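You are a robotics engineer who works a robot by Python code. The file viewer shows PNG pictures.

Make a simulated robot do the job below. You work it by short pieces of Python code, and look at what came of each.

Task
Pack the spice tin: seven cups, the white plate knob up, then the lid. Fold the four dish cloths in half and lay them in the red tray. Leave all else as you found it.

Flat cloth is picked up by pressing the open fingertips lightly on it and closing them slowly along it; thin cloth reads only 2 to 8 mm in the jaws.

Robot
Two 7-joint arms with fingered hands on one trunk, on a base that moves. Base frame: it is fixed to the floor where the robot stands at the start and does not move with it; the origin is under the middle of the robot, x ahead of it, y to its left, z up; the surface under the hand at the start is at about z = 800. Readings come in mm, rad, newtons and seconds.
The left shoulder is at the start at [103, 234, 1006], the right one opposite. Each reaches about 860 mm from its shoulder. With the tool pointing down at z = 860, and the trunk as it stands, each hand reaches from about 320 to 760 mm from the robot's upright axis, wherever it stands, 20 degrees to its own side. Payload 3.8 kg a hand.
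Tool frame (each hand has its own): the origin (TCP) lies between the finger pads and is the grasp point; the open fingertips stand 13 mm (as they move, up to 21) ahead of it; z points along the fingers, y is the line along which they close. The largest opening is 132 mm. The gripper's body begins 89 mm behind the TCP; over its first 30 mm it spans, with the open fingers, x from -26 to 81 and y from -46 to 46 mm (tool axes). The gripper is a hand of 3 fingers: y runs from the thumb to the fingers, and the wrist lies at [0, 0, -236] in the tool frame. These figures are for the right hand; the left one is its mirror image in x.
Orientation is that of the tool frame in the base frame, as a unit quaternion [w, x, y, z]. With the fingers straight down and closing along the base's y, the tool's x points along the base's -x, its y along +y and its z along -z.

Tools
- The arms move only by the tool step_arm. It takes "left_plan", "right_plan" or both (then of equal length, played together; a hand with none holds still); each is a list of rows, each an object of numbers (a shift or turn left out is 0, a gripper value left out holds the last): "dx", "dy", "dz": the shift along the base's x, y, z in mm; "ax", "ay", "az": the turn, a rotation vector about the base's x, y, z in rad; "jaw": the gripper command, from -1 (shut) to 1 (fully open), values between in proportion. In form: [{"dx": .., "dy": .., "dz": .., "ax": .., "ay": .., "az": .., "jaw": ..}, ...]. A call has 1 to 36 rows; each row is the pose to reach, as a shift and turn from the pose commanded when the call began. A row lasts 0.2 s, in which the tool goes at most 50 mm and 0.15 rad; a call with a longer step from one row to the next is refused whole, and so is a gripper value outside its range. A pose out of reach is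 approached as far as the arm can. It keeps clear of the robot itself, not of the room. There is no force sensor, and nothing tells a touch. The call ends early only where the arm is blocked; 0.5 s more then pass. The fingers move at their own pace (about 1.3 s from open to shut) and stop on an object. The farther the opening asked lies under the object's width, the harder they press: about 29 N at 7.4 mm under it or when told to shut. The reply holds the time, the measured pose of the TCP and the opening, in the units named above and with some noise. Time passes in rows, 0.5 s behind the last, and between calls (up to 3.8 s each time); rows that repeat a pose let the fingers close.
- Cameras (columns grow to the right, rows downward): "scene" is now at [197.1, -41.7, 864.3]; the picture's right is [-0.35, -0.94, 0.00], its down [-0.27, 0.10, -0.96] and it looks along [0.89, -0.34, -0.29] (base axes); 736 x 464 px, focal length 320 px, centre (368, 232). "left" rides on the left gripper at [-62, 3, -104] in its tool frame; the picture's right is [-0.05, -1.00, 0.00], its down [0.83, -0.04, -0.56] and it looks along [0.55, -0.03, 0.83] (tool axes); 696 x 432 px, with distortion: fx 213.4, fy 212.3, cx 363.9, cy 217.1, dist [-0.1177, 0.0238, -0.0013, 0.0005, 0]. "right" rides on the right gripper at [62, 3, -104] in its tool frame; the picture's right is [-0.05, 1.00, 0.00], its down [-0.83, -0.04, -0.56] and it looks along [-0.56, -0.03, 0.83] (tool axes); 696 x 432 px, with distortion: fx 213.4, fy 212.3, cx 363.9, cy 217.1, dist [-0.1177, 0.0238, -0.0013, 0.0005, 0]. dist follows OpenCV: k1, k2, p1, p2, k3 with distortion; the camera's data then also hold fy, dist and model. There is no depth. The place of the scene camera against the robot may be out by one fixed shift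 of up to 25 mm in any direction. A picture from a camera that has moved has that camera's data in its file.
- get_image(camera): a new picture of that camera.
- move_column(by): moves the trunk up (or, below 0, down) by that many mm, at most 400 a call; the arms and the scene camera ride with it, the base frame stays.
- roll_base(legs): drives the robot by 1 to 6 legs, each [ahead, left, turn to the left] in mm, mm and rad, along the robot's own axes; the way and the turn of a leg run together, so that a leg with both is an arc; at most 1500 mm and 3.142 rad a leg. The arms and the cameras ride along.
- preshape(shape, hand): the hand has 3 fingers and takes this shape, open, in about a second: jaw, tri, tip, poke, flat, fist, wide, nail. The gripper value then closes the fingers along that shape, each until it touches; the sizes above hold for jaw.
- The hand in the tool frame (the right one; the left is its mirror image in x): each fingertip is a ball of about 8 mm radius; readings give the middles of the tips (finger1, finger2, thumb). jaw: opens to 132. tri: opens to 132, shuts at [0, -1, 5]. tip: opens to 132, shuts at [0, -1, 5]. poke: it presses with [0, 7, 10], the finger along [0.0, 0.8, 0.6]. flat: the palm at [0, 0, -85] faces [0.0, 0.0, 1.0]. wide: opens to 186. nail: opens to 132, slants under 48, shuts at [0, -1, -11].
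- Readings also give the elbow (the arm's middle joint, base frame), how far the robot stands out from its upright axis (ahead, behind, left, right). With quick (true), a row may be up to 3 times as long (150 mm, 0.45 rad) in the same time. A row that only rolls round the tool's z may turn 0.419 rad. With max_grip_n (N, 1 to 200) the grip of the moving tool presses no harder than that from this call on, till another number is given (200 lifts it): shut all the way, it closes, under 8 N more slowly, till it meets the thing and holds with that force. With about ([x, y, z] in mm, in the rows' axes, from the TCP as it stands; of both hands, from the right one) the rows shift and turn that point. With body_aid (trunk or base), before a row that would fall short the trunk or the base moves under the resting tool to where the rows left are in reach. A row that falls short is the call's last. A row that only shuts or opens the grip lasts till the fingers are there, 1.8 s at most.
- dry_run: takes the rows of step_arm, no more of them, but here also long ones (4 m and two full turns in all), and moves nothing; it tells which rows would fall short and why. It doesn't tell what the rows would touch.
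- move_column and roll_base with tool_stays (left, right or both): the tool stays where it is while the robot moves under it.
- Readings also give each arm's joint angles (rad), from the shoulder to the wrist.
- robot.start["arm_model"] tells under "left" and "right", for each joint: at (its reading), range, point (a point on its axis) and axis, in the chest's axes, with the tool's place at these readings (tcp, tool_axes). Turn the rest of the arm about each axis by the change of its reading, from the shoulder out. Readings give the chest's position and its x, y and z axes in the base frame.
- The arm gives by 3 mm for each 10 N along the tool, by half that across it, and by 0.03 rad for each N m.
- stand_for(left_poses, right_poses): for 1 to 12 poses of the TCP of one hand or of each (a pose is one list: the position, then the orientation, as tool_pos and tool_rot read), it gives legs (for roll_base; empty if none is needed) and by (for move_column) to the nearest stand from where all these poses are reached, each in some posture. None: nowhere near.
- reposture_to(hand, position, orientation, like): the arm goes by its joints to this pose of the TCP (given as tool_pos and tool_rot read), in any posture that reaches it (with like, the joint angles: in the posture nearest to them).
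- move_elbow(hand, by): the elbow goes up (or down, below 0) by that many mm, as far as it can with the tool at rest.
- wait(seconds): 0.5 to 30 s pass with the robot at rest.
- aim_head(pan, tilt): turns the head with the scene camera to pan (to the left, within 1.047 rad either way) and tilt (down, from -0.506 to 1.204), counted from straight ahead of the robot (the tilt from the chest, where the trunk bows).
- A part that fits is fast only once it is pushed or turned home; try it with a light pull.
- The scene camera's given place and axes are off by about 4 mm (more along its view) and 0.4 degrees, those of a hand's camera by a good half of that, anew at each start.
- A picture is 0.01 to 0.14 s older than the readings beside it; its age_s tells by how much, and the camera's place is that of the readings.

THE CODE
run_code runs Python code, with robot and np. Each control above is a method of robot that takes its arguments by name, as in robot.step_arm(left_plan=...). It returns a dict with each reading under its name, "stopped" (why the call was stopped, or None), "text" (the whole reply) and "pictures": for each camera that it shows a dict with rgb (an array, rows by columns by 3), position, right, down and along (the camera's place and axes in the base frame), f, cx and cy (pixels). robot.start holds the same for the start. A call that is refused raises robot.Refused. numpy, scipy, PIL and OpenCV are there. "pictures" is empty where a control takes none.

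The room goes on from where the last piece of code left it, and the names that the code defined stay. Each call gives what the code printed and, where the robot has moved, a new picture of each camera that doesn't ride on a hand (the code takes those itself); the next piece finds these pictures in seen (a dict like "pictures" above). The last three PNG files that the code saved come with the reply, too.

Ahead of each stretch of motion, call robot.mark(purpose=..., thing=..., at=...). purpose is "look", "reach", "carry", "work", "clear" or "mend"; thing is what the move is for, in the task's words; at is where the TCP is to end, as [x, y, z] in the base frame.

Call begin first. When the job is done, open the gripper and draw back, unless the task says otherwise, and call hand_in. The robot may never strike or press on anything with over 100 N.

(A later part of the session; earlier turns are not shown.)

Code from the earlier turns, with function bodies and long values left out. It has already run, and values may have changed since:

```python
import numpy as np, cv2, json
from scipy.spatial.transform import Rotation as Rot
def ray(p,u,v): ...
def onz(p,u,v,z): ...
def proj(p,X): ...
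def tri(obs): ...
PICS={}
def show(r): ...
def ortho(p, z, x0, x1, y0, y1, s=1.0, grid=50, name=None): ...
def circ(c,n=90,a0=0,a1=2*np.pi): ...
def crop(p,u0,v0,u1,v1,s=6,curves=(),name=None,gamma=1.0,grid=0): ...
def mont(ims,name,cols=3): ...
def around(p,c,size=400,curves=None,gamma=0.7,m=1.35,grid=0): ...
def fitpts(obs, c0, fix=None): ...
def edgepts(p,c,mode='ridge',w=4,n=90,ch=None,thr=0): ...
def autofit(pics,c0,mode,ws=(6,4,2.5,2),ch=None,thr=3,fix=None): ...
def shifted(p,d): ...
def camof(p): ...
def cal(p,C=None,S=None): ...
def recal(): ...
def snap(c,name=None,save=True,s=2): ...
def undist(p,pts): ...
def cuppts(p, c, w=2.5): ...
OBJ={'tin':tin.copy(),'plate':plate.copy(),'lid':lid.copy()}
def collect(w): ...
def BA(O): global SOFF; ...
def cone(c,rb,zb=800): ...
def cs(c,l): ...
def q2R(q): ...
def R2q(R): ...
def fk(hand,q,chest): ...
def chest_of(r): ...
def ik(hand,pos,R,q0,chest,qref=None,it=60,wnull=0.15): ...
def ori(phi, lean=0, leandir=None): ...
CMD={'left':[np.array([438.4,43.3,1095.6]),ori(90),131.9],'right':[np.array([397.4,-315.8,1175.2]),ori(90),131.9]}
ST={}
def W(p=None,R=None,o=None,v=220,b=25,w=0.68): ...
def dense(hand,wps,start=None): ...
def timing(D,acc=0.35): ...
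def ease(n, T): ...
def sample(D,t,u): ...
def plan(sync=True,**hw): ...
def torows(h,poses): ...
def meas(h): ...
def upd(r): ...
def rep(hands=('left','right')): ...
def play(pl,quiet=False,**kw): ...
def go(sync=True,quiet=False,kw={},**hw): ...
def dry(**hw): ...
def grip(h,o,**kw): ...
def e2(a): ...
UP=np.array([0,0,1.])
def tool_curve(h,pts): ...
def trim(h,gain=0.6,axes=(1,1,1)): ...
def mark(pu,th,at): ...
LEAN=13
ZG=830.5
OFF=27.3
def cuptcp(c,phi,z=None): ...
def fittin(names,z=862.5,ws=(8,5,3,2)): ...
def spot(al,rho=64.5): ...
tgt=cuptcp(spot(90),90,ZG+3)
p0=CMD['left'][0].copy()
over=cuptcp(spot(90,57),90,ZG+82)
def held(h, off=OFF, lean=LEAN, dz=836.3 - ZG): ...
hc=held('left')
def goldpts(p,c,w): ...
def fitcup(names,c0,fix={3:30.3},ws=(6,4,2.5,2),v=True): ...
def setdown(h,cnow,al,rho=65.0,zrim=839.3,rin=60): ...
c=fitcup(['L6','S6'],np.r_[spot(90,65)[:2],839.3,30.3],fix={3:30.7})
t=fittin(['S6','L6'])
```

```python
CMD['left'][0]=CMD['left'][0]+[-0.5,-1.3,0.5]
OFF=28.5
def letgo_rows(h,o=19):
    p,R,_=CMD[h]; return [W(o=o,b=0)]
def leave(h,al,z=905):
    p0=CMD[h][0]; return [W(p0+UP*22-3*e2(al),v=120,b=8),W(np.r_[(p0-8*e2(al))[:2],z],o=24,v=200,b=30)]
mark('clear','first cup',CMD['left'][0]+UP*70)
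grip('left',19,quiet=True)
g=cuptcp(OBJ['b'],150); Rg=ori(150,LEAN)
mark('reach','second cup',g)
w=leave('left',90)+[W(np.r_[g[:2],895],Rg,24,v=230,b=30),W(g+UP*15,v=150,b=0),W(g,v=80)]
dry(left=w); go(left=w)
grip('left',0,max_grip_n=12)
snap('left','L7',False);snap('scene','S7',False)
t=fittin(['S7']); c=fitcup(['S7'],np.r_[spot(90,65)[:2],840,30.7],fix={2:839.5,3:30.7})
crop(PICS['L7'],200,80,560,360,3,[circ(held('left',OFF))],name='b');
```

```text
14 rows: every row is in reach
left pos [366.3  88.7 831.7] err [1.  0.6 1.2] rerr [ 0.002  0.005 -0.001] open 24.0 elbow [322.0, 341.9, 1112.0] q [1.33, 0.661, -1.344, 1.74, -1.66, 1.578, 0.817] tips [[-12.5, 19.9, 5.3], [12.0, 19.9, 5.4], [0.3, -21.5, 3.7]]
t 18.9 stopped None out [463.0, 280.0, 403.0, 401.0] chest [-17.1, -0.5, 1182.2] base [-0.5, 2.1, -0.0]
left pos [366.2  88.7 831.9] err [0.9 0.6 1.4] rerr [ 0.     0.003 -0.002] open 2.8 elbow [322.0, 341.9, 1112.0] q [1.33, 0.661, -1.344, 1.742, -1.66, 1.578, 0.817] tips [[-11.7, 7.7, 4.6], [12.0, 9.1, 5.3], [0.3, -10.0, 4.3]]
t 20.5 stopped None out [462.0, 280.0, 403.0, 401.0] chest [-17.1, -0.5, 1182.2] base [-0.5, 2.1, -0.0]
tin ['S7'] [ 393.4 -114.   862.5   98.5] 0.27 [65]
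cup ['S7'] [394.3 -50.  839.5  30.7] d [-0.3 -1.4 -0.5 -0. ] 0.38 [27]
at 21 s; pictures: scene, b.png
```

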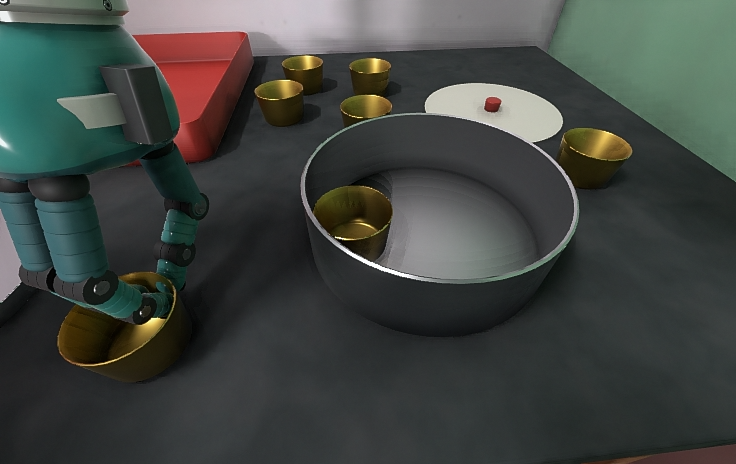

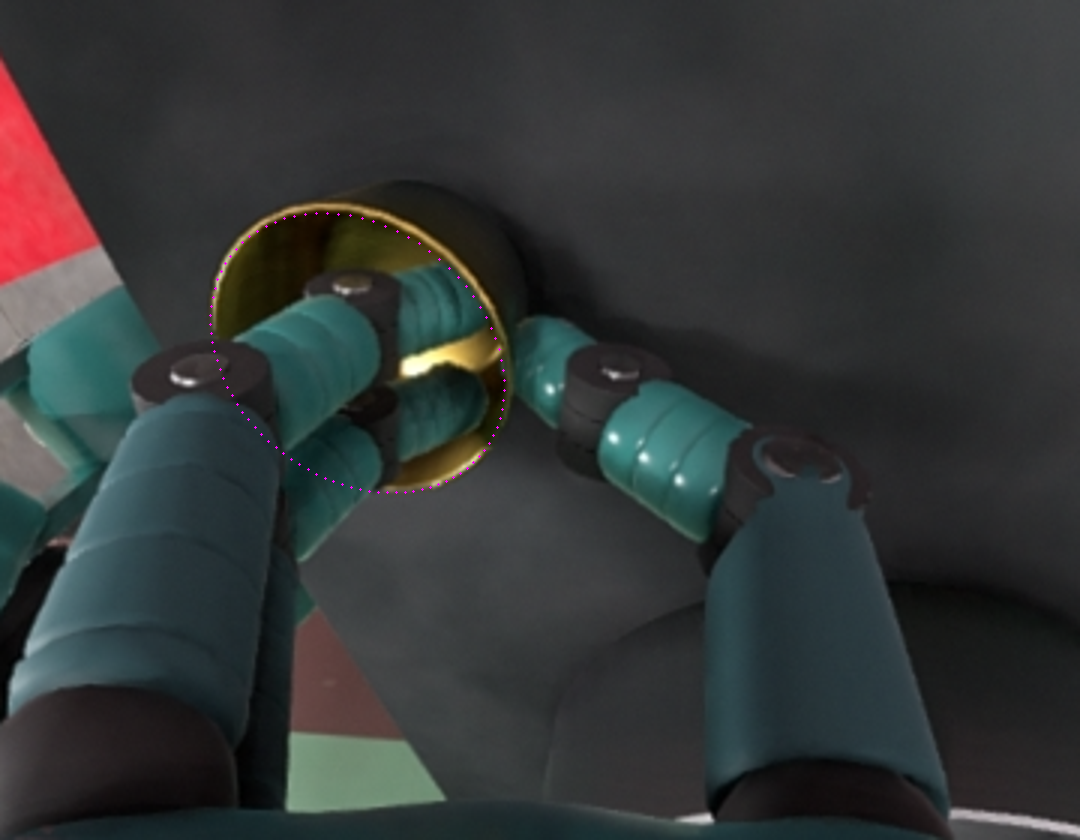

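```python
NS=[7]
def carry_over(h,al,phi,name,zc=82,via=None):
    mark('carry',name,cuptcp(spot(al),phi,ZG+3))
    p0=CMD[h][0].copy(); over=cuptcp(spot(al,58),phi,ZG+zc)
    w=[W(np.r_[p0[:2],ZG+zc+6],v=170,b=30)]+(via or [])+[W(over,ori(phi,LEAN),v=210)]
    dry(**{h:w}); go(**{h:w})
def look(h,zoom=True):
    NS[0]+=1; a=h[0].upper()+str(NS[0]); s='S%d'%NS[0]
    snap(h,a,False); snap('scene',s,False); return a,s
def checkheld(h):
    a,s=look(h); hc=held(h,OFF); hc[3]=30.8
    c=fitcup([a,s],hc,fix={3:30.8}); t=fittin([a]); t2=fittin([s]); ca=fitcup([a],c,fix={2:c[2],3:30.8})
    mont([around(PICS[s],t2,700,[circ(c),circ(t2)],m=1.3),around(PICS[a],c,700,[circ(c),circ(t)],m=2.5)],'a',2)
    d=c[:2]-OBJ['tin'][:2]; print('rho',np.hypot(*d).round(1),'al',np.degrees(np.arctan2(d[1],d[0])).round(1))
    return c
carry_over('left',149.5,150,'second cup'); c=checkheld('left')
```

```text
8 rows: every row is in reach
left pos [369.1 -99.  913.5] err [-0.2 -0.6  1. ] rerr [ 0.002  0.004 -0.002] open 2.8 elbow [338.9, 163.8, 1156.2] q [1.613, 0.168, -1.278, 1.265, -1.515, 1.686, 0.888] tips [[-11.7, 7.7, 4.6], [12.0, 9.1, 5.3], [0.3, -10.0, 4.3]]
t 22.6 stopped None out [464.0, 280.0, 311.0, 401.0] chest [-17.1, -0.5, 1182.2] base [-0.5, 2.1, -0.0]
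cup ['L8', 'S8'] [347.  -83.2 918.3  30.8] d [ 2.6  1.5 -1.  -0. ] 0.19 [26, 38]
tin ['L8'] [ 394.1 -113.4  862.5   98.8] 0.22 [62]
tin ['S8'] [ 393.3 -113.8  862.5   98.4] 0.33 [65]
cup ['L8'] [347.  -83.1 918.3  30.8] d [-0.1  0.  -0.   0. ] 0.25 [26]
rho 56.4 al 147.4
at 23 s; pictures: scene, a.png
```

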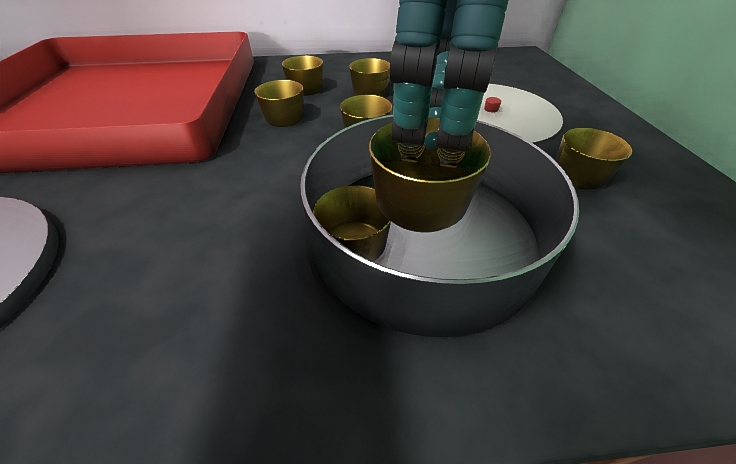

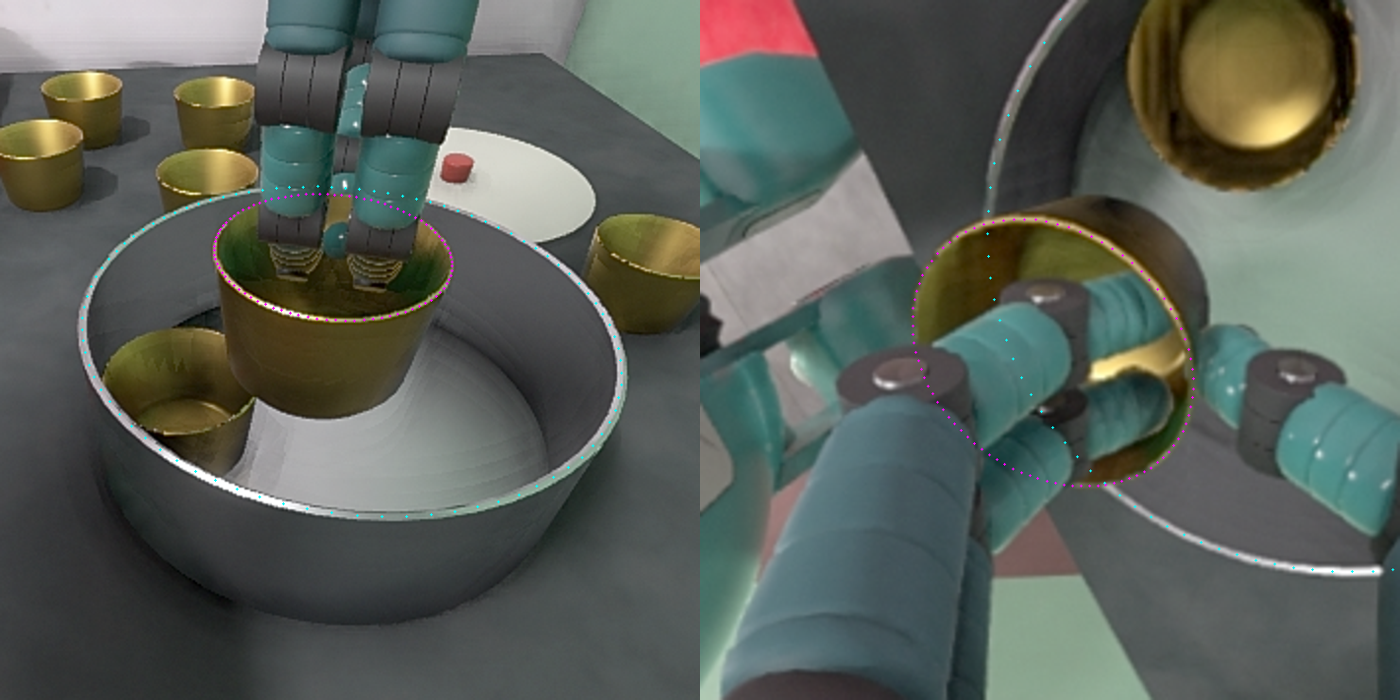

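```python
c1=fitcup(['L8','S8'],[394.3,-50,839.5,30.7],fix={3:30.7},ws=(3,2))
OBJ['tin'][:2]=[393.9,-113.6]
setdown('left',c,149.3,rho=64.7,zrim=839.8)
mark('clear','second cup',[450,170,940])
grip('left',19,quiet=True)
go(left=leave('left',150)+[W([450,170,940],ori(90,LEAN),v=230)])
a,s=look('left'); fittin([s]); fitcup([s],np.r_[spot(149.3,65)[:2],839.5,30.7],fix={2:839.5,3:30.7},ws=(4,2))
trim('right')
g=cuptcp(OBJ['c'],170); Rg=ori(170,LEAN)
mark('reach','third cup',g)
w=[W(g+UP*55,Rg,24,v=230)]
dry(right=w); go(right=w)
a,s=look('right'); cc=fitcup([a,s],OBJ['c'],fix={3:30.7}); fitcup([a],cc,fix={2:836.3,3:30.7})
crop(PICS[a],0,0,696,432,2,[circ(cc),circ(OBJ['tin']),circ(OBJ['plate'])],name='b');
```

```text
cup ['L8', 'S8'] [394.  -51.1 839.6  30.7] d [-0.3 -1.1  0.1 -0. ] 0.42 [29, 12]
left pos [360.8 -95.  835.5] err [0.3 0.8 1.5] rerr [-0.002  0.002  0.   ] open 2.8 elbow [331.8, 163.4, 1117.2] q [1.499, 0.131, -1.374, 1.236, -1.604, 1.573, 0.866] tips [[-11.7, 7.7, 4.6], [12.0, 9.1, 5.3], [0.3, -10.0, 4.3]]
t 24.1 stopped None out [456.0, 280.0, 312.0, 401.0] chest [-17.2, -0.5, 1182.3] base [-0.5, 2.1, -0.0]
left pos [450.4 169.8 941. ] err [ 0.4 -0.2  1. ] rerr [ 0.004 -0.002  0.002] open 23.7 elbow [316.1, 381.7, 1196.7] q [1.52, 0.867, -1.306, 1.754, -1.663, 1.7, -0.37] tips [[-12.2, 20.3, 5.3], [12.6, 19.8, 6.1], [0.7, -21.1, 4.1]]
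t 27.9 stopped None out [538.0, 280.0, 446.0, 402.0] chest [-17.5, -0.6, 1182.5] base [-0.5, 2.1, -0.0]
tin ['S9'] [ 393.3 -114.   862.5   98.5] 0.28 [70]
cup ['S9'] [339.4 -80.3 839.5  30.7] d [ 1.3  0.1  0.  -0. ] 0.41 [14]
12 rows: every row is in reach
right pos [ 462.1 -316.8  887.4] err [ 0.1 -1.5  1.9] rerr [-0.004  0.003  0.002] open 25.4 elbow [322.1, -108.1, 1201.9] q [1.868, -0.119, 2.201, 1.45, 1.349, 1.447, -0.747] tips [[11.9, 19.3, 5.0], [-11.9, 20.2, 4.1], [0.0, -16.9, 2.9]]
t 30.8 stopped None out [572.0, 280.0, 446.0, 408.0] chest [-17.3, -0.5, 1182.3] base [-0.5, 2.1, -0.0]
cup ['R10', 'S10'] [ 432.9 -310.3  836.7   30.7] d [-1.1  0.   0.5  0.5] 0.89 [30, 32]
cup ['R10'] [ 432.6 -310.2  836.3   30.7] d [-0.3  0.1 -0.4  0. ] 0.36 [31]
at 31 s; pictures: scene, b.png
```

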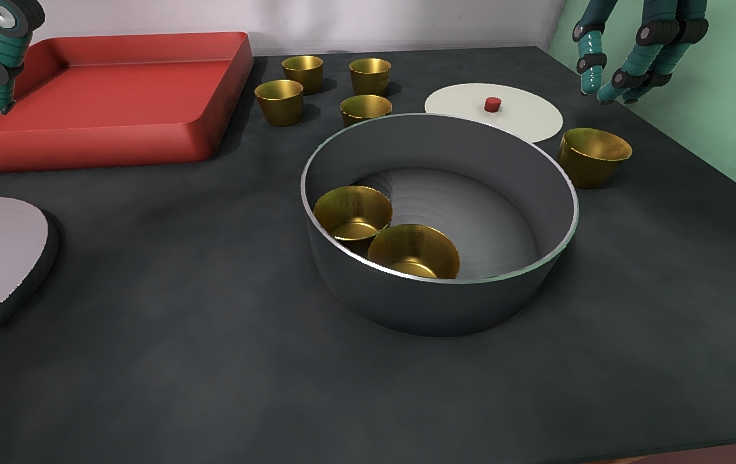

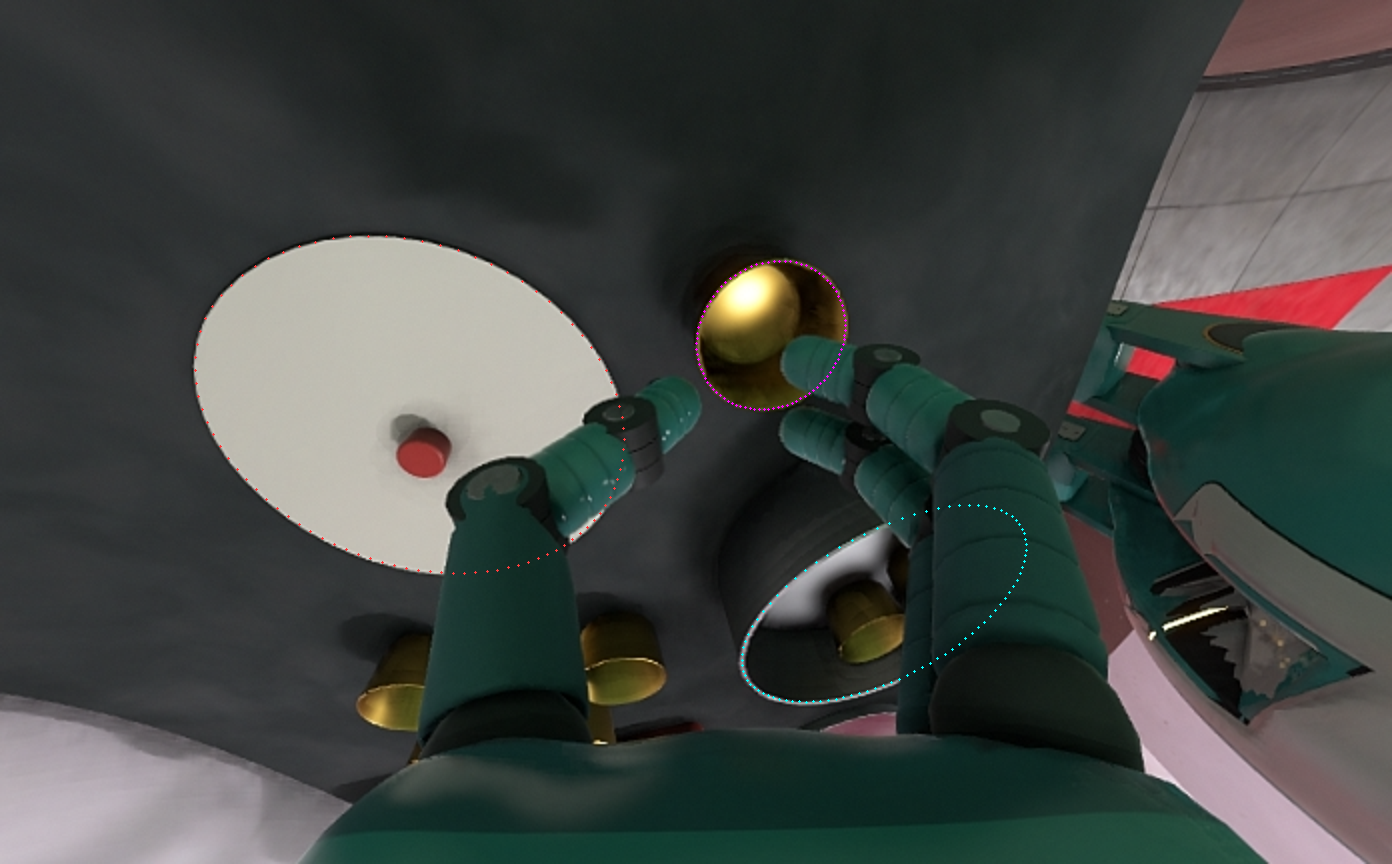

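```python
trim('right',0.7)
g=cuptcp([433,-310.3],170)
go(right=[W(g+UP*15,v=150,b=0),W(g,v=80)],quiet=True)
grip('right',0,max_grip_n=12)
p0=CMD['right'][0].copy(); over=cuptcp(spot(209.3,58),209,ZG+82)
w=[W(np.r_[p0[:2],ZG+88],v=170,b=30),W(over,ori(209,LEAN),v=210)]
dry(right=w)
q=np.array(ST['right_joint angles']);ch=chest_of(ST)
for p,R,o in plan(right=w)['right']:
    q,e,er,el=ik('right',p,R,q,ch); print(q.round(2),round(e,1),el.round())
```

```text
right pos [ 460.7 -313.2  828.9] err [-0.4  2.  -1.6] rerr [-0.003  0.001  0.001] open 5.3 elbow [325.3, -117.1, 1169.0] q [1.765, -0.127, 2.229, 1.389, 1.412, 1.368, -0.716] tips [[12.0, 9.3, 4.8], [-11.8, 10.1, 5.1], [0.5, -9.4, 3.1]]
t 33.4 stopped None out [572.0, 280.0, 446.0, 406.0] chest [-16.2, 0.1, 1182.0] base [-0.5, 2.1, -0.0]
9 rows: right hand would fall short: row 7, 8, 9 (row 7: joint 2, 3 at its end (1 is at the shoulder); short by 18.0 mm and 0.052 rad; another posture of the arm reaches the last pose; with body_aid the robot looks for a place from which the rows are in reach)
[ 1.8  -0.12  2.22  1.42  1.4   1.4  -0.73] 0.0 [ 326. -114. 1178.]
[ 1.85 -0.12  2.2   1.45  1.36  1.44 -0.75] 0.0 [ 324. -109. 1196.]
[ 1.91 -0.14  2.18  1.49  1.34  1.48 -0.76] 0.0 [ 320.  -99. 1212.]
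[ 1.97 -0.24  2.2   1.58  1.33  1.48 -0.86] 0.0 [ 303.  -69. 1217.]
[ 2.02 -0.36  2.23  1.68  1.35  1.46 -0.95] 0.0 [ 280.  -34. 1216.]
[ 2.22 -0.35  2.52  1.74  1.22  1.28 -0.97] 0.0 [ 259.  -17. 1261.]
[ 2.27 -0.4   2.57  1.75  1.22  1.29 -1.04] 12.3 [ 245.   -3. 1263.]
[ 2.26 -0.4   2.57  1.69  1.2   1.35 -1.1 ] 39.0 [ 245.   -3. 1262.]
[ 2.26 -0.4   2.57  1.66  1.19  1.38 -1.12] 52.4 [ 246.   -3. 1261.]
at 33 s; pictures: scene
```

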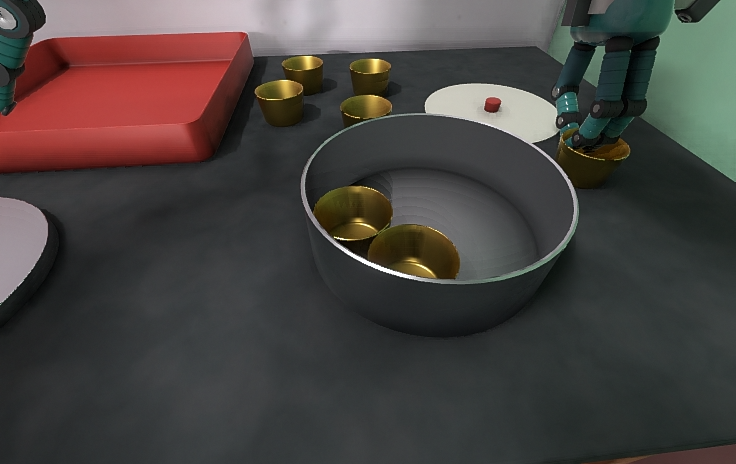

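```python
for phi in(175,165,155,148):
    over=cuptcp(spot(209.3,58),phi,ZG+82); end=cuptcp(spot(209.3,65),phi,ZG+3)
    w=[W(np.r_[p0[:2],ZG+88],v=170,b=30),W(over,ori(phi,LEAN),v=210,b=0),W(end,v=150)]
    dry(right=w)
    q=np.array(ST['right_joint angles']);ch=chest_of(ST)
    for i,(p,R,o) in enumerate(plan(right=w)['right']):
        q,e,er,el=ik('right',p,R,q,ch)
        if i>=6: print(phi,q.round(2),round(e,1),el.round())
```

```text
11 rows: right hand would fall short: row 7, 8, 9, 10, 11 (row 7: joint 2, 3 at its end (1 is at the shoulder); short by 18.0 mm and 0.0 rad; another posture of the arm reaches the last pose; with body_aid the robot looks for a place from which the rows are in reach)
175 [ 2.27 -0.4   2.57  1.8   1.29  1.35 -0.69] 11.0 [ 244.   -3. 1263.]
175 [ 2.25 -0.4   2.57  1.76  1.3   1.38 -0.68] 28.9 [ 247.   -4. 1257.]
175 [ 2.17 -0.4   2.57  1.74  1.34  1.34 -0.69] 31.4 [ 256.   -9. 1240.]
175 [ 2.1  -0.4   2.57  1.7   1.38  1.31 -0.69] 33.1 [ 263.  -15. 1222.]
175 [ 2.07 -0.4   2.57  1.69  1.39  1.29 -0.69] 33.6 [ 266.  -17. 1213.]
11 rows: right hand would fall short: row 7, 8, 9, 10, 11 (row 7: joint 2, 3 at its end (1 is at the shoulder); short by 11.0 mm and 0.0 rad; another posture of the arm reaches the last pose; with body_aid the robot looks for a place from which the rows are in reach)
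165 [ 2.27 -0.4   2.57  1.83  1.33  1.35 -0.58] 6.7 [ 244.   -2. 1264.]
165 [ 2.25 -0.4   2.57  1.81  1.34  1.38 -0.56] 23.5 [ 247.   -4. 1258.]
165 [ 2.18 -0.4   2.57  1.78  1.38  1.35 -0.57] 26.1 [ 255.   -9. 1241.]
165 [ 2.11 -0.4   2.57  1.75  1.42  1.31 -0.58] 27.9 [ 262.  -14. 1223.]
165 [ 2.07 -0.4   2.57  1.73  1.44  1.29 -0.58] 28.4 [ 265.  -17. 1214.]
11 rows: right hand would fall short: row 7, 8, 9, 10, 11 (row 7: joint 2, 3 at its end (1 is at the shoulder); short by 5.0 mm and 0.0 rad; another posture of the arm reaches the last pose; with body_aid the robot looks for a place from which the rows are in reach)
155 [ 2.28 -0.4   2.57  1.87  1.36  1.35 -0.47] 3.1 [ 244.   -2. 1265.]
155 [ 2.25 -0.4   2.57  1.85  1.38  1.38 -0.44] 19.2 [ 247.   -4. 1258.]
155 [ 2.18 -0.4   2.57  1.83  1.43  1.35 -0.46] 21.9 [ 255.   -9. 1241.]
155 [ 2.11 -0.4   2.57  1.8   1.47  1.31 -0.47] 23.7 [ 262.  -14. 1223.]
155 [ 2.07 -0.4   2.57  1.78  1.49  1.3  -0.47] 24.3 [ 265.  -17. 1214.]
11 rows: right hand would fall short: row 8, 9, 10, 11 (row 8: joint 2, 3 at its end (1 is at the shoulder); short by 26.0 mm and 0.052 rad; another posture of the arm reaches the last pose; with body_aid the robot looks for a place from which the rows are in reach)
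148 [ 2.28 -0.4   2.57  1.9   1.39  1.35 -0.4 ] 1.1 [ 243.   -2. 1265.]
148 [ 2.25 -0.4   2.57  1.89  1.42  1.38 -0.36] 16.8 [ 247.   -4. 1259.]
148 [ 2.18 -0.4   2.57  1.86  1.46  1.35 -0.38] 19.5 [ 255.   -9. 1241.]
148 [ 2.11 -0.4   2.57  1.83  1.51  1.32 -0.39] 21.4 [ 262.  -14. 1224.]
148 [ 2.07 -0.4   2.57  1.82  1.53  1.3  -0.4 ] 22.0 [ 265.  -17. 1214.]
at 33 s; pictures: scene
```

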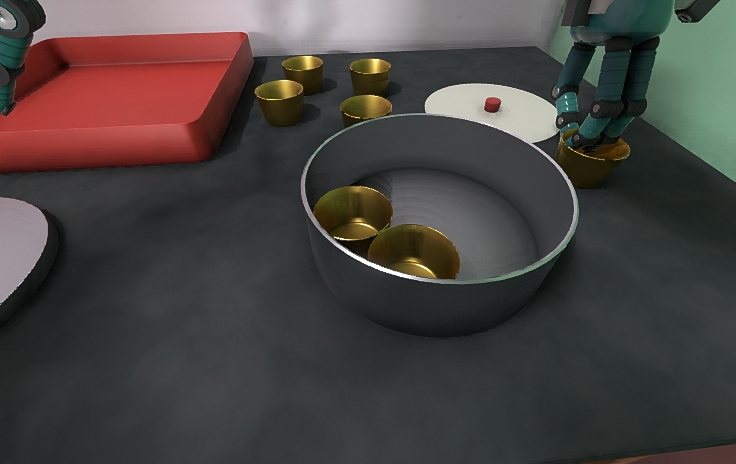

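```python
mont([crop(PICS['R10'],500,110,696,400,4,gamma=.6,grid=20),crop(PICS['L8'],130,80,326,370,4,gamma=.6,grid=20)],'a',2)
mont([crop(PICS['L2'],270,190,470,370,4,gamma=.6,grid=20),crop(PICS['L5'],270,220,470,400,4,gamma=.6,grid=20)],'b',2)
mont([crop(PICS['L9'],0,0,696,432,2,gamma=.6,grid=40)],'c',1)
```

```text
at 33 s; pictures: a.png, b.png, c.png
```

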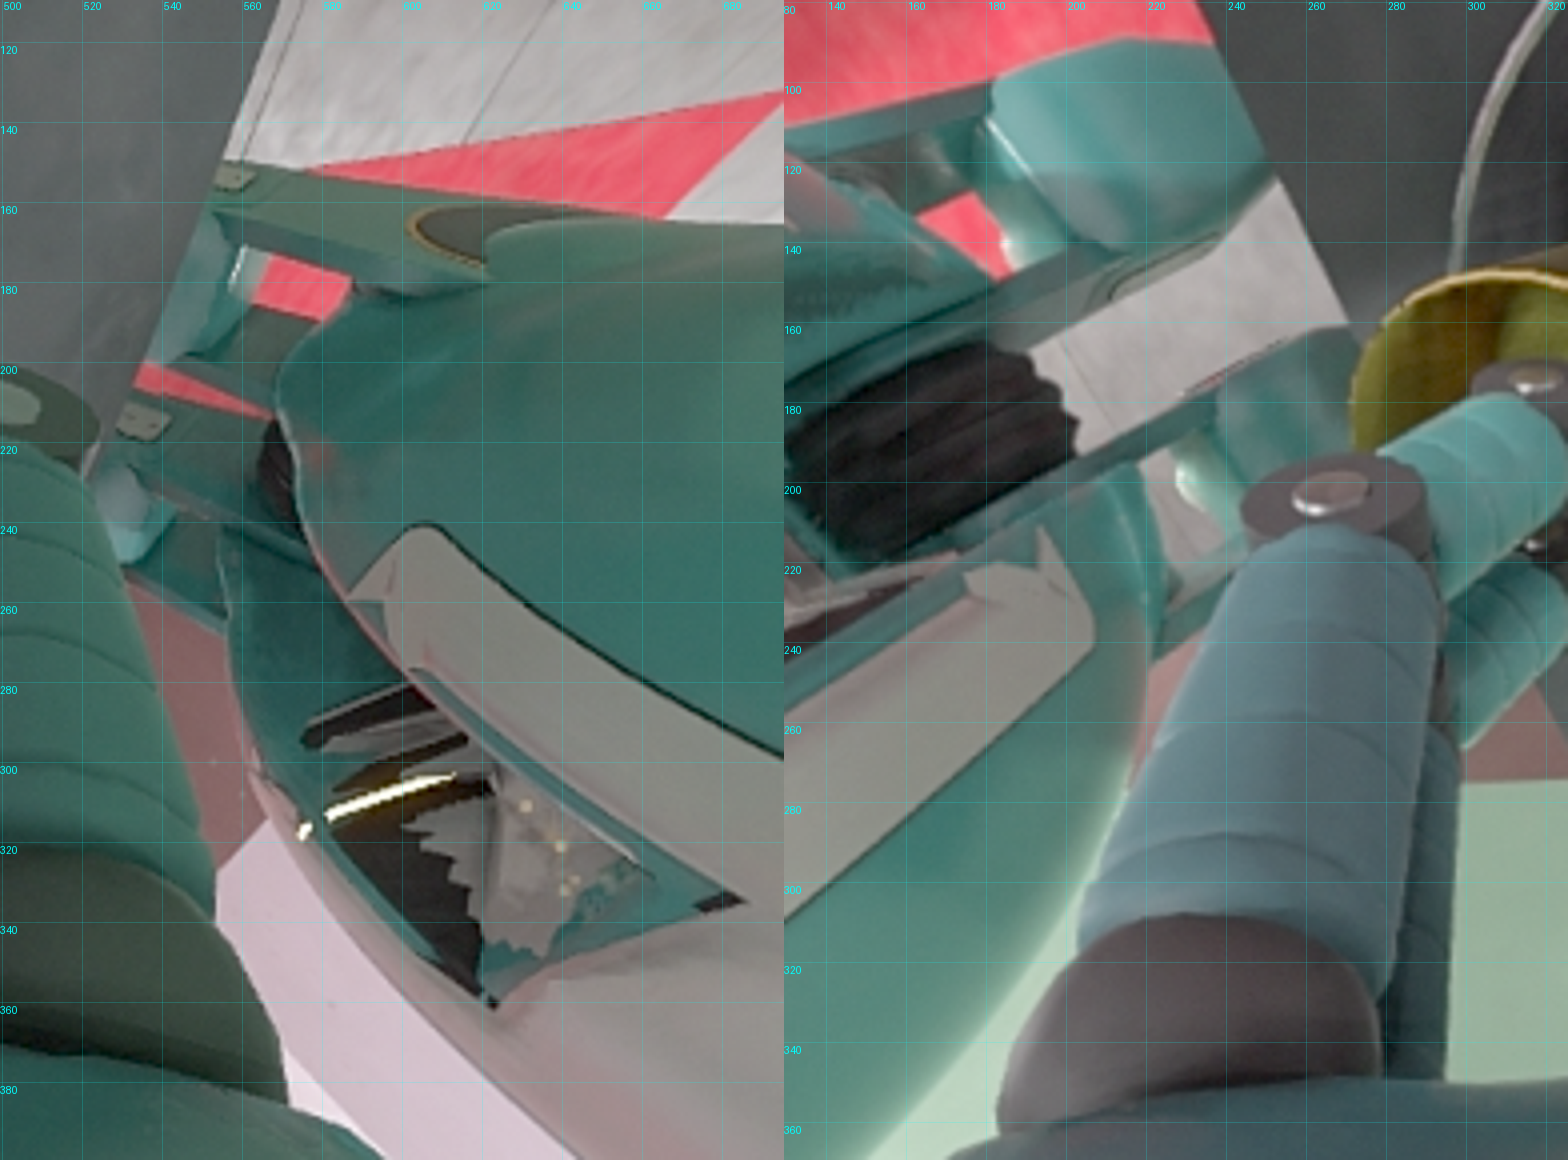

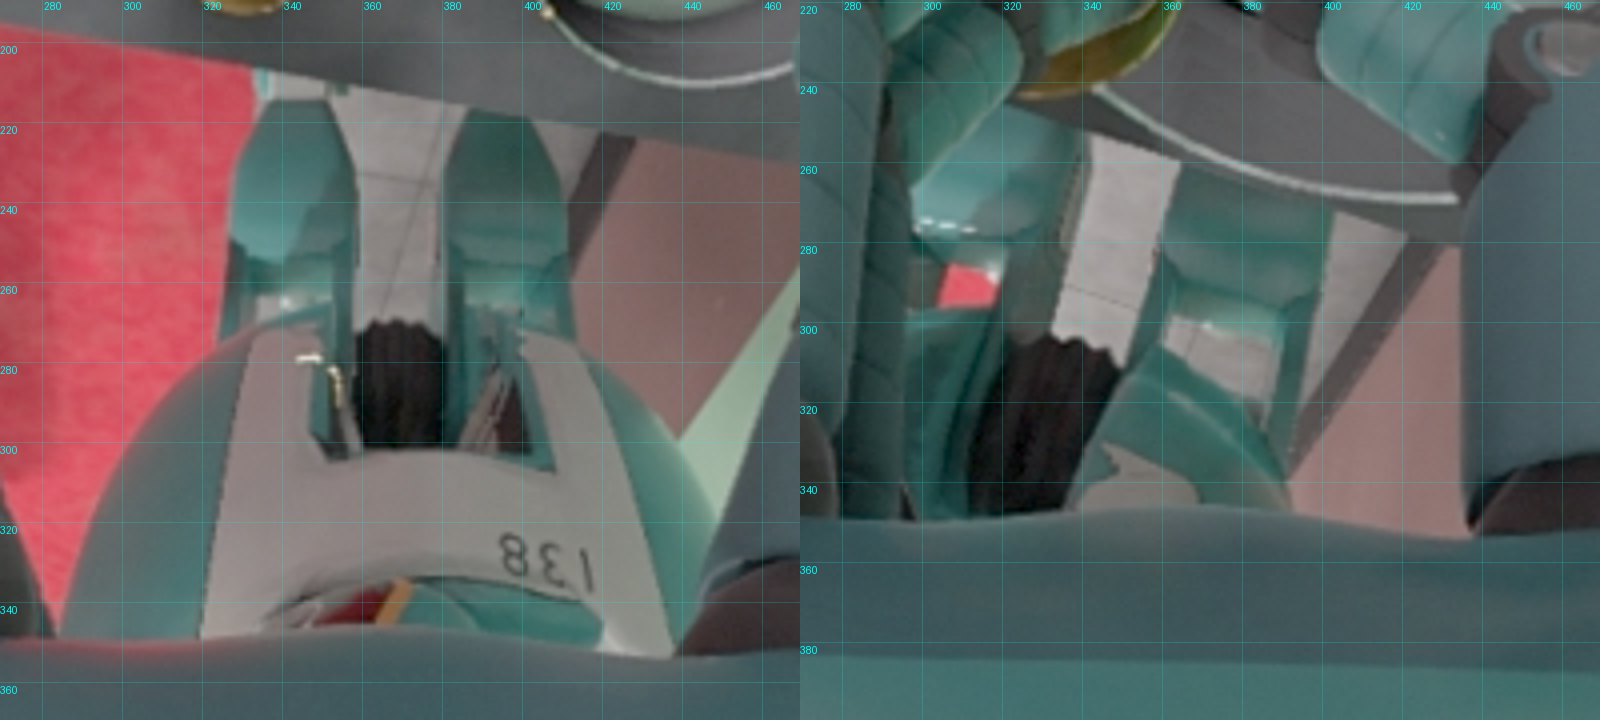

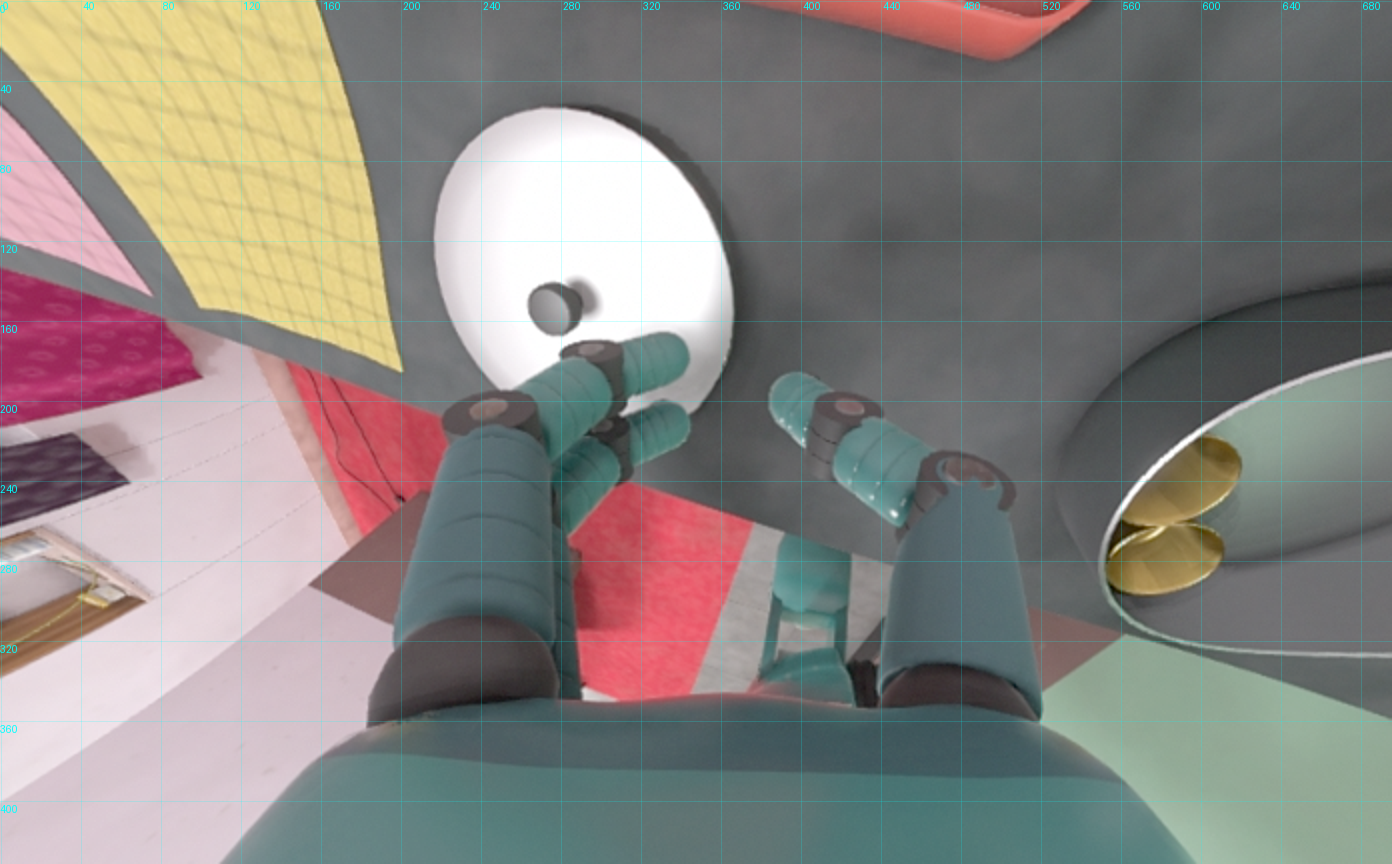

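```python
def T_(**k): 
    X,e=tri([(PICS[n],*uv) for n,uv in k.items()]); return X.round(),np.round(e,1)
print('leg cover top outer',T_(L2=(327,251),L5=(297,276),L8=(181,106)))
print('leg cover top mid',T_(L2=(343,254),L5=(310,280),L8=(197,130),L9=(405,305)))
print('leg cover low',T_(L2=(337,214),L8=(236,90)))
print('bellows',T_(L2=(369,270),L5=(341,305),L8=(197,178)))
print('stripe corner',T_(R10=(605,241),L8=(206,237),L2=(414,274),L5=(368,343)))
print('stripe tip',T_(R10=(599,247),L8=(193,211),L2=(399,271),L5=(344,330)))
print('notch',T_(R10=(686,335),L2=(408,308)),T_(R10=(623,362),L2=(350,305)))
for n,pts in {'R1':[(290.5,10),(295,150),(303.5,266)],'R0':[(242,2),(262,190),(288.5,315)],'S3':[(540,47),(640,111),(735,183)],'L1':[(536,243),(620,135),(694,66)]}.items():
    print(n,[onz(PICS[n],u,v,798).round()[:2] for u,v in pts])
print('front edge',[onz(PICS['L2'],u,v,798).round()[:2] for u,v in[(5,149),(200,185),(333,206),(440,225),(536,243)]])
```

```text
leg cover top outer (array([ -6., 142., 668.]), array([6.9, 7.5, 3.5]))
leg cover top mid (array([  2.,  90., 680.]), array([0.9, 7. , 8.9, 1.6]))
leg cover low (array([109., 112., 616.]), array([9.1, 9.1]))
bellows (array([-38.,   2., 712.]), array([1. , 1.7, 2.4]))
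stripe corner (array([102., -94., 854.]), array([3.2, 3.8, 5.2, 1.9]))
stripe tip (array([ 89., -56., 838.]), array([13.5,  5.1, 10.8,  9.5]))
notch (array([138., -56., 968.]), array([1.2, 1.2])) (array([140.,  54., 967.]), array([2.1, 2.1]))
R1 [array([ 210., -436.]), array([ 462., -477.]), array([ 835., -536.])]
R0 [array([ 244., -442.]), array([ 474., -483.]), array([ 833., -536.])]
S3 [array([ 823., -535.]), array([ 540., -499.]), array([ 378., -460.])]
L1 [array([ 177., -430.]), array([ 462., -471.]), array([ 565., -494.])]
front edge [array([359., 782.]), array([298., 399.]), array([258., 103.]), array([ 219., -147.]), array([ 172., -435.])]
at 33 s; pictures: none, as the robot has not moved
```

```python
def walld(p): return (p[1]+401.5+0.161*p[0])/np.hypot(1,.161)
def chest_at(bx,by,th=0,base=None):
    cp,cA=base or (np.array([-16.7,-2.4,1182.3]),np.array([[0.9913,0,-0.1316],[0,1,0],[0.1316,0,0.9913]]))
    Rz=Rot.from_rotvec([0,0,th]).as_matrix(); return Rz@cp+[bx,by,0],cA@Rz.T
ch0=chest_of(ST); ch1=chest_at(90,167)
q0=np.array(ST['right_joint angles'])
lift=np.r_[p0[:2],950]
for z in np.linspace(830,950,6): q0,e,er,el=ik('right',np.r_[p0[:2],z],CMD['right'][1],q0,ch0)
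print('lifted',q0.round(2),e)
qref=np.array([1.3,0.7,-1.1,1.9,-1.5,1.7,0.])
def sol(h,p,R,ch,j3=-1.2,q7=0):
    best=None
    for s in(q7,q7-2,q7+2):
        q=np.array([1.4,0.6,j3,1.6,-1.5,1.6,s])
        for it in range(6):
            q,e,er,el=ik(h,np.array(p,float),R,q,ch); qr=q.copy(); qr[2]=j3
            if it<5: q[2]=j3
        if best is None or e+300*er<best[1]+300*best[2]-.5: best=(q,e,er,el)
    return best
tgt=cuptcp(spot(209.3,58),209,950)
for j3 in(-0.9,-1.1,-1.3):
    q1,e,er,el=sol('right',tgt,ori(209,LEAN),ch1,j3); print('end',q1.round(2),round(e,1),el.round(),'wall',walld(el).round())
q1,e,er,el=sol('right',tgt,ori(209,LEAN),ch1,-1.1)
for u in np.linspace(0,1,11):
    t,R,p,a=fk('right',q0+u*(q1-q0),ch1); print(round(u,1),t.round(),R[:,2].round(2),'elbow',p[3].round(),'wall',walld(t).round(),walld(p[3]).round())
for nm,p,R in[('plate',[599,-297,812],ori(200)),('f',cuptcp(OBJ['f'],329),ori(329,LEAN)),('f',cuptcp(OBJ['f'],300),ori(300,LEAN)),('e',cuptcp(OBJ['e'],300),ori(300,LEAN)),('g',cuptcp(OBJ['g'],300),ori(300,LEAN)),('d',cuptcp(OBJ['d'],240),ori(240,LEAN))]+[('al%d'%a,cuptcp(spot(a),a,z),ori(a,LEAN)) for a in(209,269,329,389) for z in(833,915)]:
    q,e,er,el=sol('right',p,R,ch1,-1.3); print(nm,q.round(2),round(e,1),el.round(),'wall',walld(el).round())
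for p in([434,302,830],[394,-114,885]):
    q,e,er,el=sol('left',p,ori(110),ch1,-1.3); print('lid',q.round(2),round(e,1),el.round())
```

```text
lifted [ 1.97 -0.11  2.15  1.49  1.28  1.54 -0.76] 0.004332806755999246
end [ 1.07  1.42 -0.91  2.32 -1.45  1.72  0.65] 0.0 [ 265. -361. 1191.] wall 82.0
end [ 1.23  1.47 -1.1   2.32 -1.43  1.63  0.63] 0.0 [ 266. -359. 1218.] wall 84.0
end [ 1.39  1.49 -1.3   2.32 -1.41  1.55  0.62] 0.0 [ 267. -355. 1241.] wall 88.0
0.0 [ 550. -151.  949.] [-0.22  0.04 -0.97] elbow [ 410.   62. 1232.] wall 335.0 523.0
0.1 [ 459. -317. 1052.] [-0.39 -0.23 -0.89] elbow [ 428.    8. 1235.] wall 156.0 473.0
0.2 [ 327. -394. 1181.] [-0.64 -0.31 -0.7 ] elbow [ 437.  -45. 1236.] wall 60.0 421.0
0.3 [ 203. -366. 1309.] [-0.86 -0.17 -0.49] elbow [ 437.  -97. 1235.] wall 67.0 371.0
0.4 [ 131. -257. 1402.] [-0.93  0.13 -0.34] elbow [ 430. -145. 1232.] wall 164.0 322.0
0.5 [ 132. -113. 1435.] [-0.83  0.45 -0.33] elbow [ 416. -189. 1228.] wall 306.0 276.0
0.6 [ 196.   10. 1399.] [-0.61  0.66 -0.45] elbow [ 397. -230. 1223.] wall 437.0 233.0
0.7 [ 286.   71. 1305.] [-0.36  0.67 -0.65] elbow [ 373. -267. 1219.] wall 512.0 192.0
0.8 [ 363.   57. 1178.] [-0.19  0.5  -0.85] elbow [ 343. -302. 1215.] wall 511.0 153.0
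0.9 [ 394.  -19. 1051.] [-0.14  0.2  -0.97] elbow [ 308. -333. 1214.] wall 441.0 117.0
1.0 [ 368. -128.  950.] [-0.2  -0.11 -0.97] elbow [ 266. -359. 1218.] wall 328.0 84.0
plate [ 1.15  1.19 -1.3   1.15 -1.51  1.22 -0.16] 0.0 [ 319. -322. 1149.] wall 129.0
f [ 1.39  0.61 -1.3   0.96 -1.88  1.28 -1.92] 0.0 [ 421. -155. 1126.] wall 311.0
f [ 1.45  0.41 -1.3   0.6  -1.87  1.36 -1.57] 0.0 [ 431.  -87. 1125.] wall 379.0
e [ 1.34  0.77 -1.3   1.07 -1.88  1.36 -1.48] 0.0 [ 404. -206. 1131.] wall 257.0
g [ 1.37  0.61 -1.31  1.29 -1.95  1.48 -1.11] 0.0 [ 419. -159. 1120.] wall 306.0
d [ 1.31  0.83 -1.3   1.36 -1.76  1.57 -0.24] 0.0 [ 395. -225. 1130.] wall 237.0
al209 [ 1.06  1.35 -1.3   2.24 -1.74  1.44  0.64] 0.2 [ 276. -354. 1163.] wall 91.0
al209 [ 1.28  1.47 -1.3   2.33 -1.51  1.5   0.63] 0.0 [ 268. -358. 1221.] wall 86.0
al269 [ 1.05  1.34 -1.3   2.3  -1.98  1.49 -0.3 ] 0.0 [ 276. -353. 1160.] wall 91.0
al269 [ 1.28  1.47 -1.3   2.39 -1.74  1.54 -0.32] 0.0 [ 268. -357. 1220.] wall 86.0
al329 [ 1.02  1.39 -1.31  2.34 -2.16  1.31 -1.29] 0.0 [ 263. -361. 1166.] wall 82.0
al329 [ 1.25  1.52 -1.3   2.44 -1.9   1.36 -1.33] 0.0 [ 254. -364. 1225.] wall 77.0
al389 [ 1.    1.44 -1.3   2.34 -2.08  1.05 -2.39] 0.0 [ 250. -368. 1175.] wall 73.0
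al389 [ 1.21  1.57 -1.27  2.43 -1.82  1.12 -2.44] 0.0 [ 237. -371. 1229.] wall 68.0
lid [ 1.2   0.93 -1.31  2.11 -1.9   1.44  0.22] 0.0 [ 368.  590. 1114.]
lid [ 1.74 -0.34 -1.3   0.84 -1.69  1.48  0.29] 0.2 [ 348.  180. 1152.]
at 33 s; pictures: none, as the robot has not moved
```

```python
for sh in([90,165,0],[60,165,0],[30,165,0]):
  sh=np.array(sh)
  for phi in(200,175):
    over=cuptcp(spot(209.3,58),phi,ZG+82)-sh; end=cuptcp(spot(209.3,65),phi,ZG+3)-sh
    w=[W(np.r_[p0[:2],ZG+88],v=170,b=30),W(over,ori(phi,LEAN),v=210,b=0),W(end,v=150)]
    dry(right=w)
    q=np.array(ST['right_joint angles']);ch=chest_of(ST); pl=plan(right=w)['right']
    for i,(p,R,o) in enumerate(pl):
        q,e,er,el=ik('right',p,R,q,ch)
        if i in(len(pl)-4,len(pl)-1): print(sh,phi,q.round(2),round(e,1),el.round())
# posture change near the far cups
for P_,R_ in[([690,-130,930],ori(270)),([700,-120,950],ori(230)),([660,-200,930],ori(200))]:
    qa=sol('right',P_,R_,ch1,1.9,-1.5); qb=sol('right',P_,R_,ch1,-1.2,-1)
    print(qa[0].round(2),qa[1],qb[0].round(2),qb[1])
    for u in np.linspace(0,1,7):
        t,R,p,a=fk('right',qa[0]+u*(qb[0]-qa[0]),ch1); print('  ',round(u,1),t.round(),R[:,2].round(2),'elbow',p[3].round())
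```

```text
11 rows: every row is in reach
[ 90 165   0] 200 [ 2.18 -0.4   2.47  2.27  1.45  1.17 -1.67] 0.0 [ 257.  -11. 1244.]
[ 90 165   0] 200 [ 2.02 -0.39  2.54  2.2   1.63  1.07 -1.71] 0.0 [ 271.  -23. 1203.]
11 rows: every row is in reach
[ 90 165   0] 175 [ 2.02 -0.36  2.3   2.23  1.48  1.35 -1.34] 0.0 [ 278.  -32. 1215.]
[ 90 165   0] 175 [ 1.88 -0.36  2.38  2.17  1.65  1.26 -1.35] 0.0 [ 285.  -43. 1174.]
10 rows: every row is in reach
[ 60 165   0] 200 [ 2.16 -0.38  2.42  2.16  1.4   1.2  -1.58] 0.1 [ 262.  -17. 1242.]
[ 60 165   0] 200 [ 2.   -0.38  2.5   2.1   1.56  1.09 -1.61] 0.0 [ 276.  -29. 1201.]
10 rows: every row is in reach
[ 60 165   0] 175 [ 2.02 -0.34  2.27  2.12  1.44  1.37 -1.25] 0.0 [ 283.  -39. 1216.]
[ 60 165   0] 175 [ 1.88 -0.34  2.35  2.06  1.6   1.27 -1.26] 0.0 [ 290.  -49. 1176.]
10 rows: every row is in reach
[ 30 165   0] 200 [ 2.13 -0.36  2.39  2.04  1.36  1.23 -1.5 ] 0.0 [ 270.  -25. 1239.]
[ 30 165   0] 200 [ 1.98 -0.35  2.46  1.99  1.5   1.11 -1.52] 0.0 [ 282.  -36. 1199.]
9 rows: every row is in reach
[ 30 165   0] 175 [ 2.   -0.31  2.25  2.01  1.41  1.38 -1.16] 0.0 [ 289.  -46. 1217.]
[ 30 165   0] 175 [ 1.87 -0.31  2.33  1.95  1.55  1.28 -1.17] 0.0 [ 295.  -57. 1177.]
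[-1.15  2.57  1.03  1.47 -1.09  0.94 -1.11] 91.8669487434347 [ 1.46  0.85 -1.2   0.95 -1.6   1.53 -1.17] 0.0003615167514512887
   0.0 [ 610. -160.  964.] [ 0.19  0.07 -0.98] elbow [ 306. -273. 1307.]
   0.2 [ 594. -372. 1087.] [ 0.35 -0.17 -0.92] elbow [ 215. -325. 1345.]
   0.3 [ 516. -507. 1094.] [ 0.36 -0.19 -0.91] elbow [ 145. -372. 1305.]
   0.5 [ 488. -526.  996.] [ 0.32 -0.03 -0.95] elbow [ 140. -396. 1221.]
   0.7 [ 541. -430.  895.] [ 0.21  0.18 -0.96] elbow [ 207. -382. 1146.]
   0.8 [ 624. -275.  870.] [ 0.05  0.23 -0.97] elbow [ 314. -321. 1127.]
   1.0 [ 690. -130.  930.] [-0.  0. -1.] elbow [ 404. -218. 1178.]
[-1.15  2.57  1.08  1.45 -1.1   0.98 -0.4 ] 94.69160714662681 [ 1.51  0.81 -1.2   0.88 -1.6   1.57 -0.5 ] 0.0001652125405707856
   0.0 [ 616. -152.  981.] [ 0.2   0.08 -0.98] elbow [ 306. -272. 1308.]
   0.2 [ 598. -372. 1107.] [ 0.37 -0.16 -0.92] elbow [ 213. -325. 1346.]
   0.3 [ 515. -513. 1110.] [ 0.38 -0.19 -0.91] elbow [ 143. -373. 1303.]
   0.5 [ 489. -531. 1004.] [ 0.33 -0.01 -0.94] elbow [ 142. -397. 1216.]
   0.7 [ 548. -429.  901.] [ 0.22  0.21 -0.95] elbow [ 215. -379. 1141.]
   0.8 [ 634. -268.  881.] [ 0.04  0.25 -0.97] elbow [ 326. -311. 1129.]
   1.0 [ 700. -120.  950.] [ 0.  0. -1.] elbow [ 412. -202. 1188.]
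[ 1.72  0.04  1.86  1.1   1.63  1.54 -1.15] 0.004958763849617449 [ 1.39  1.04 -1.2   1.1  -1.56  1.51 -0.01] 0.00048208973738244064
   0.0 [ 660. -200.  930.] [ 0.  0. -1.] elbow [ 432.   -6. 1177.]
   0.2 [ 551. -420. 1152.] [-0.35 -0.69 -0.63] elbow [ 439.  -59. 1190.]
   0.3 [ 428. -394. 1436.] [-0.76 -0.63  0.14] elbow [ 438. -106. 1199.]
   0.5 [ 413. -153. 1573.] [-0.82  0.16  0.56] elbow [ 431. -148. 1202.]
   0.7 [ 529.   68. 1449.] [-0.43  0.88  0.19] elbow [ 418. -188. 1199.]
   0.8 [ 655.   53. 1161.] [-0.02  0.8  -0.6 ] elbow [ 399. -229. 1192.]
   1.0 [ 660. -200.  930.] [ 0.  0. -1.] elbow [ 370. -272. 1184.]
at 33 s; pictures: scene
```

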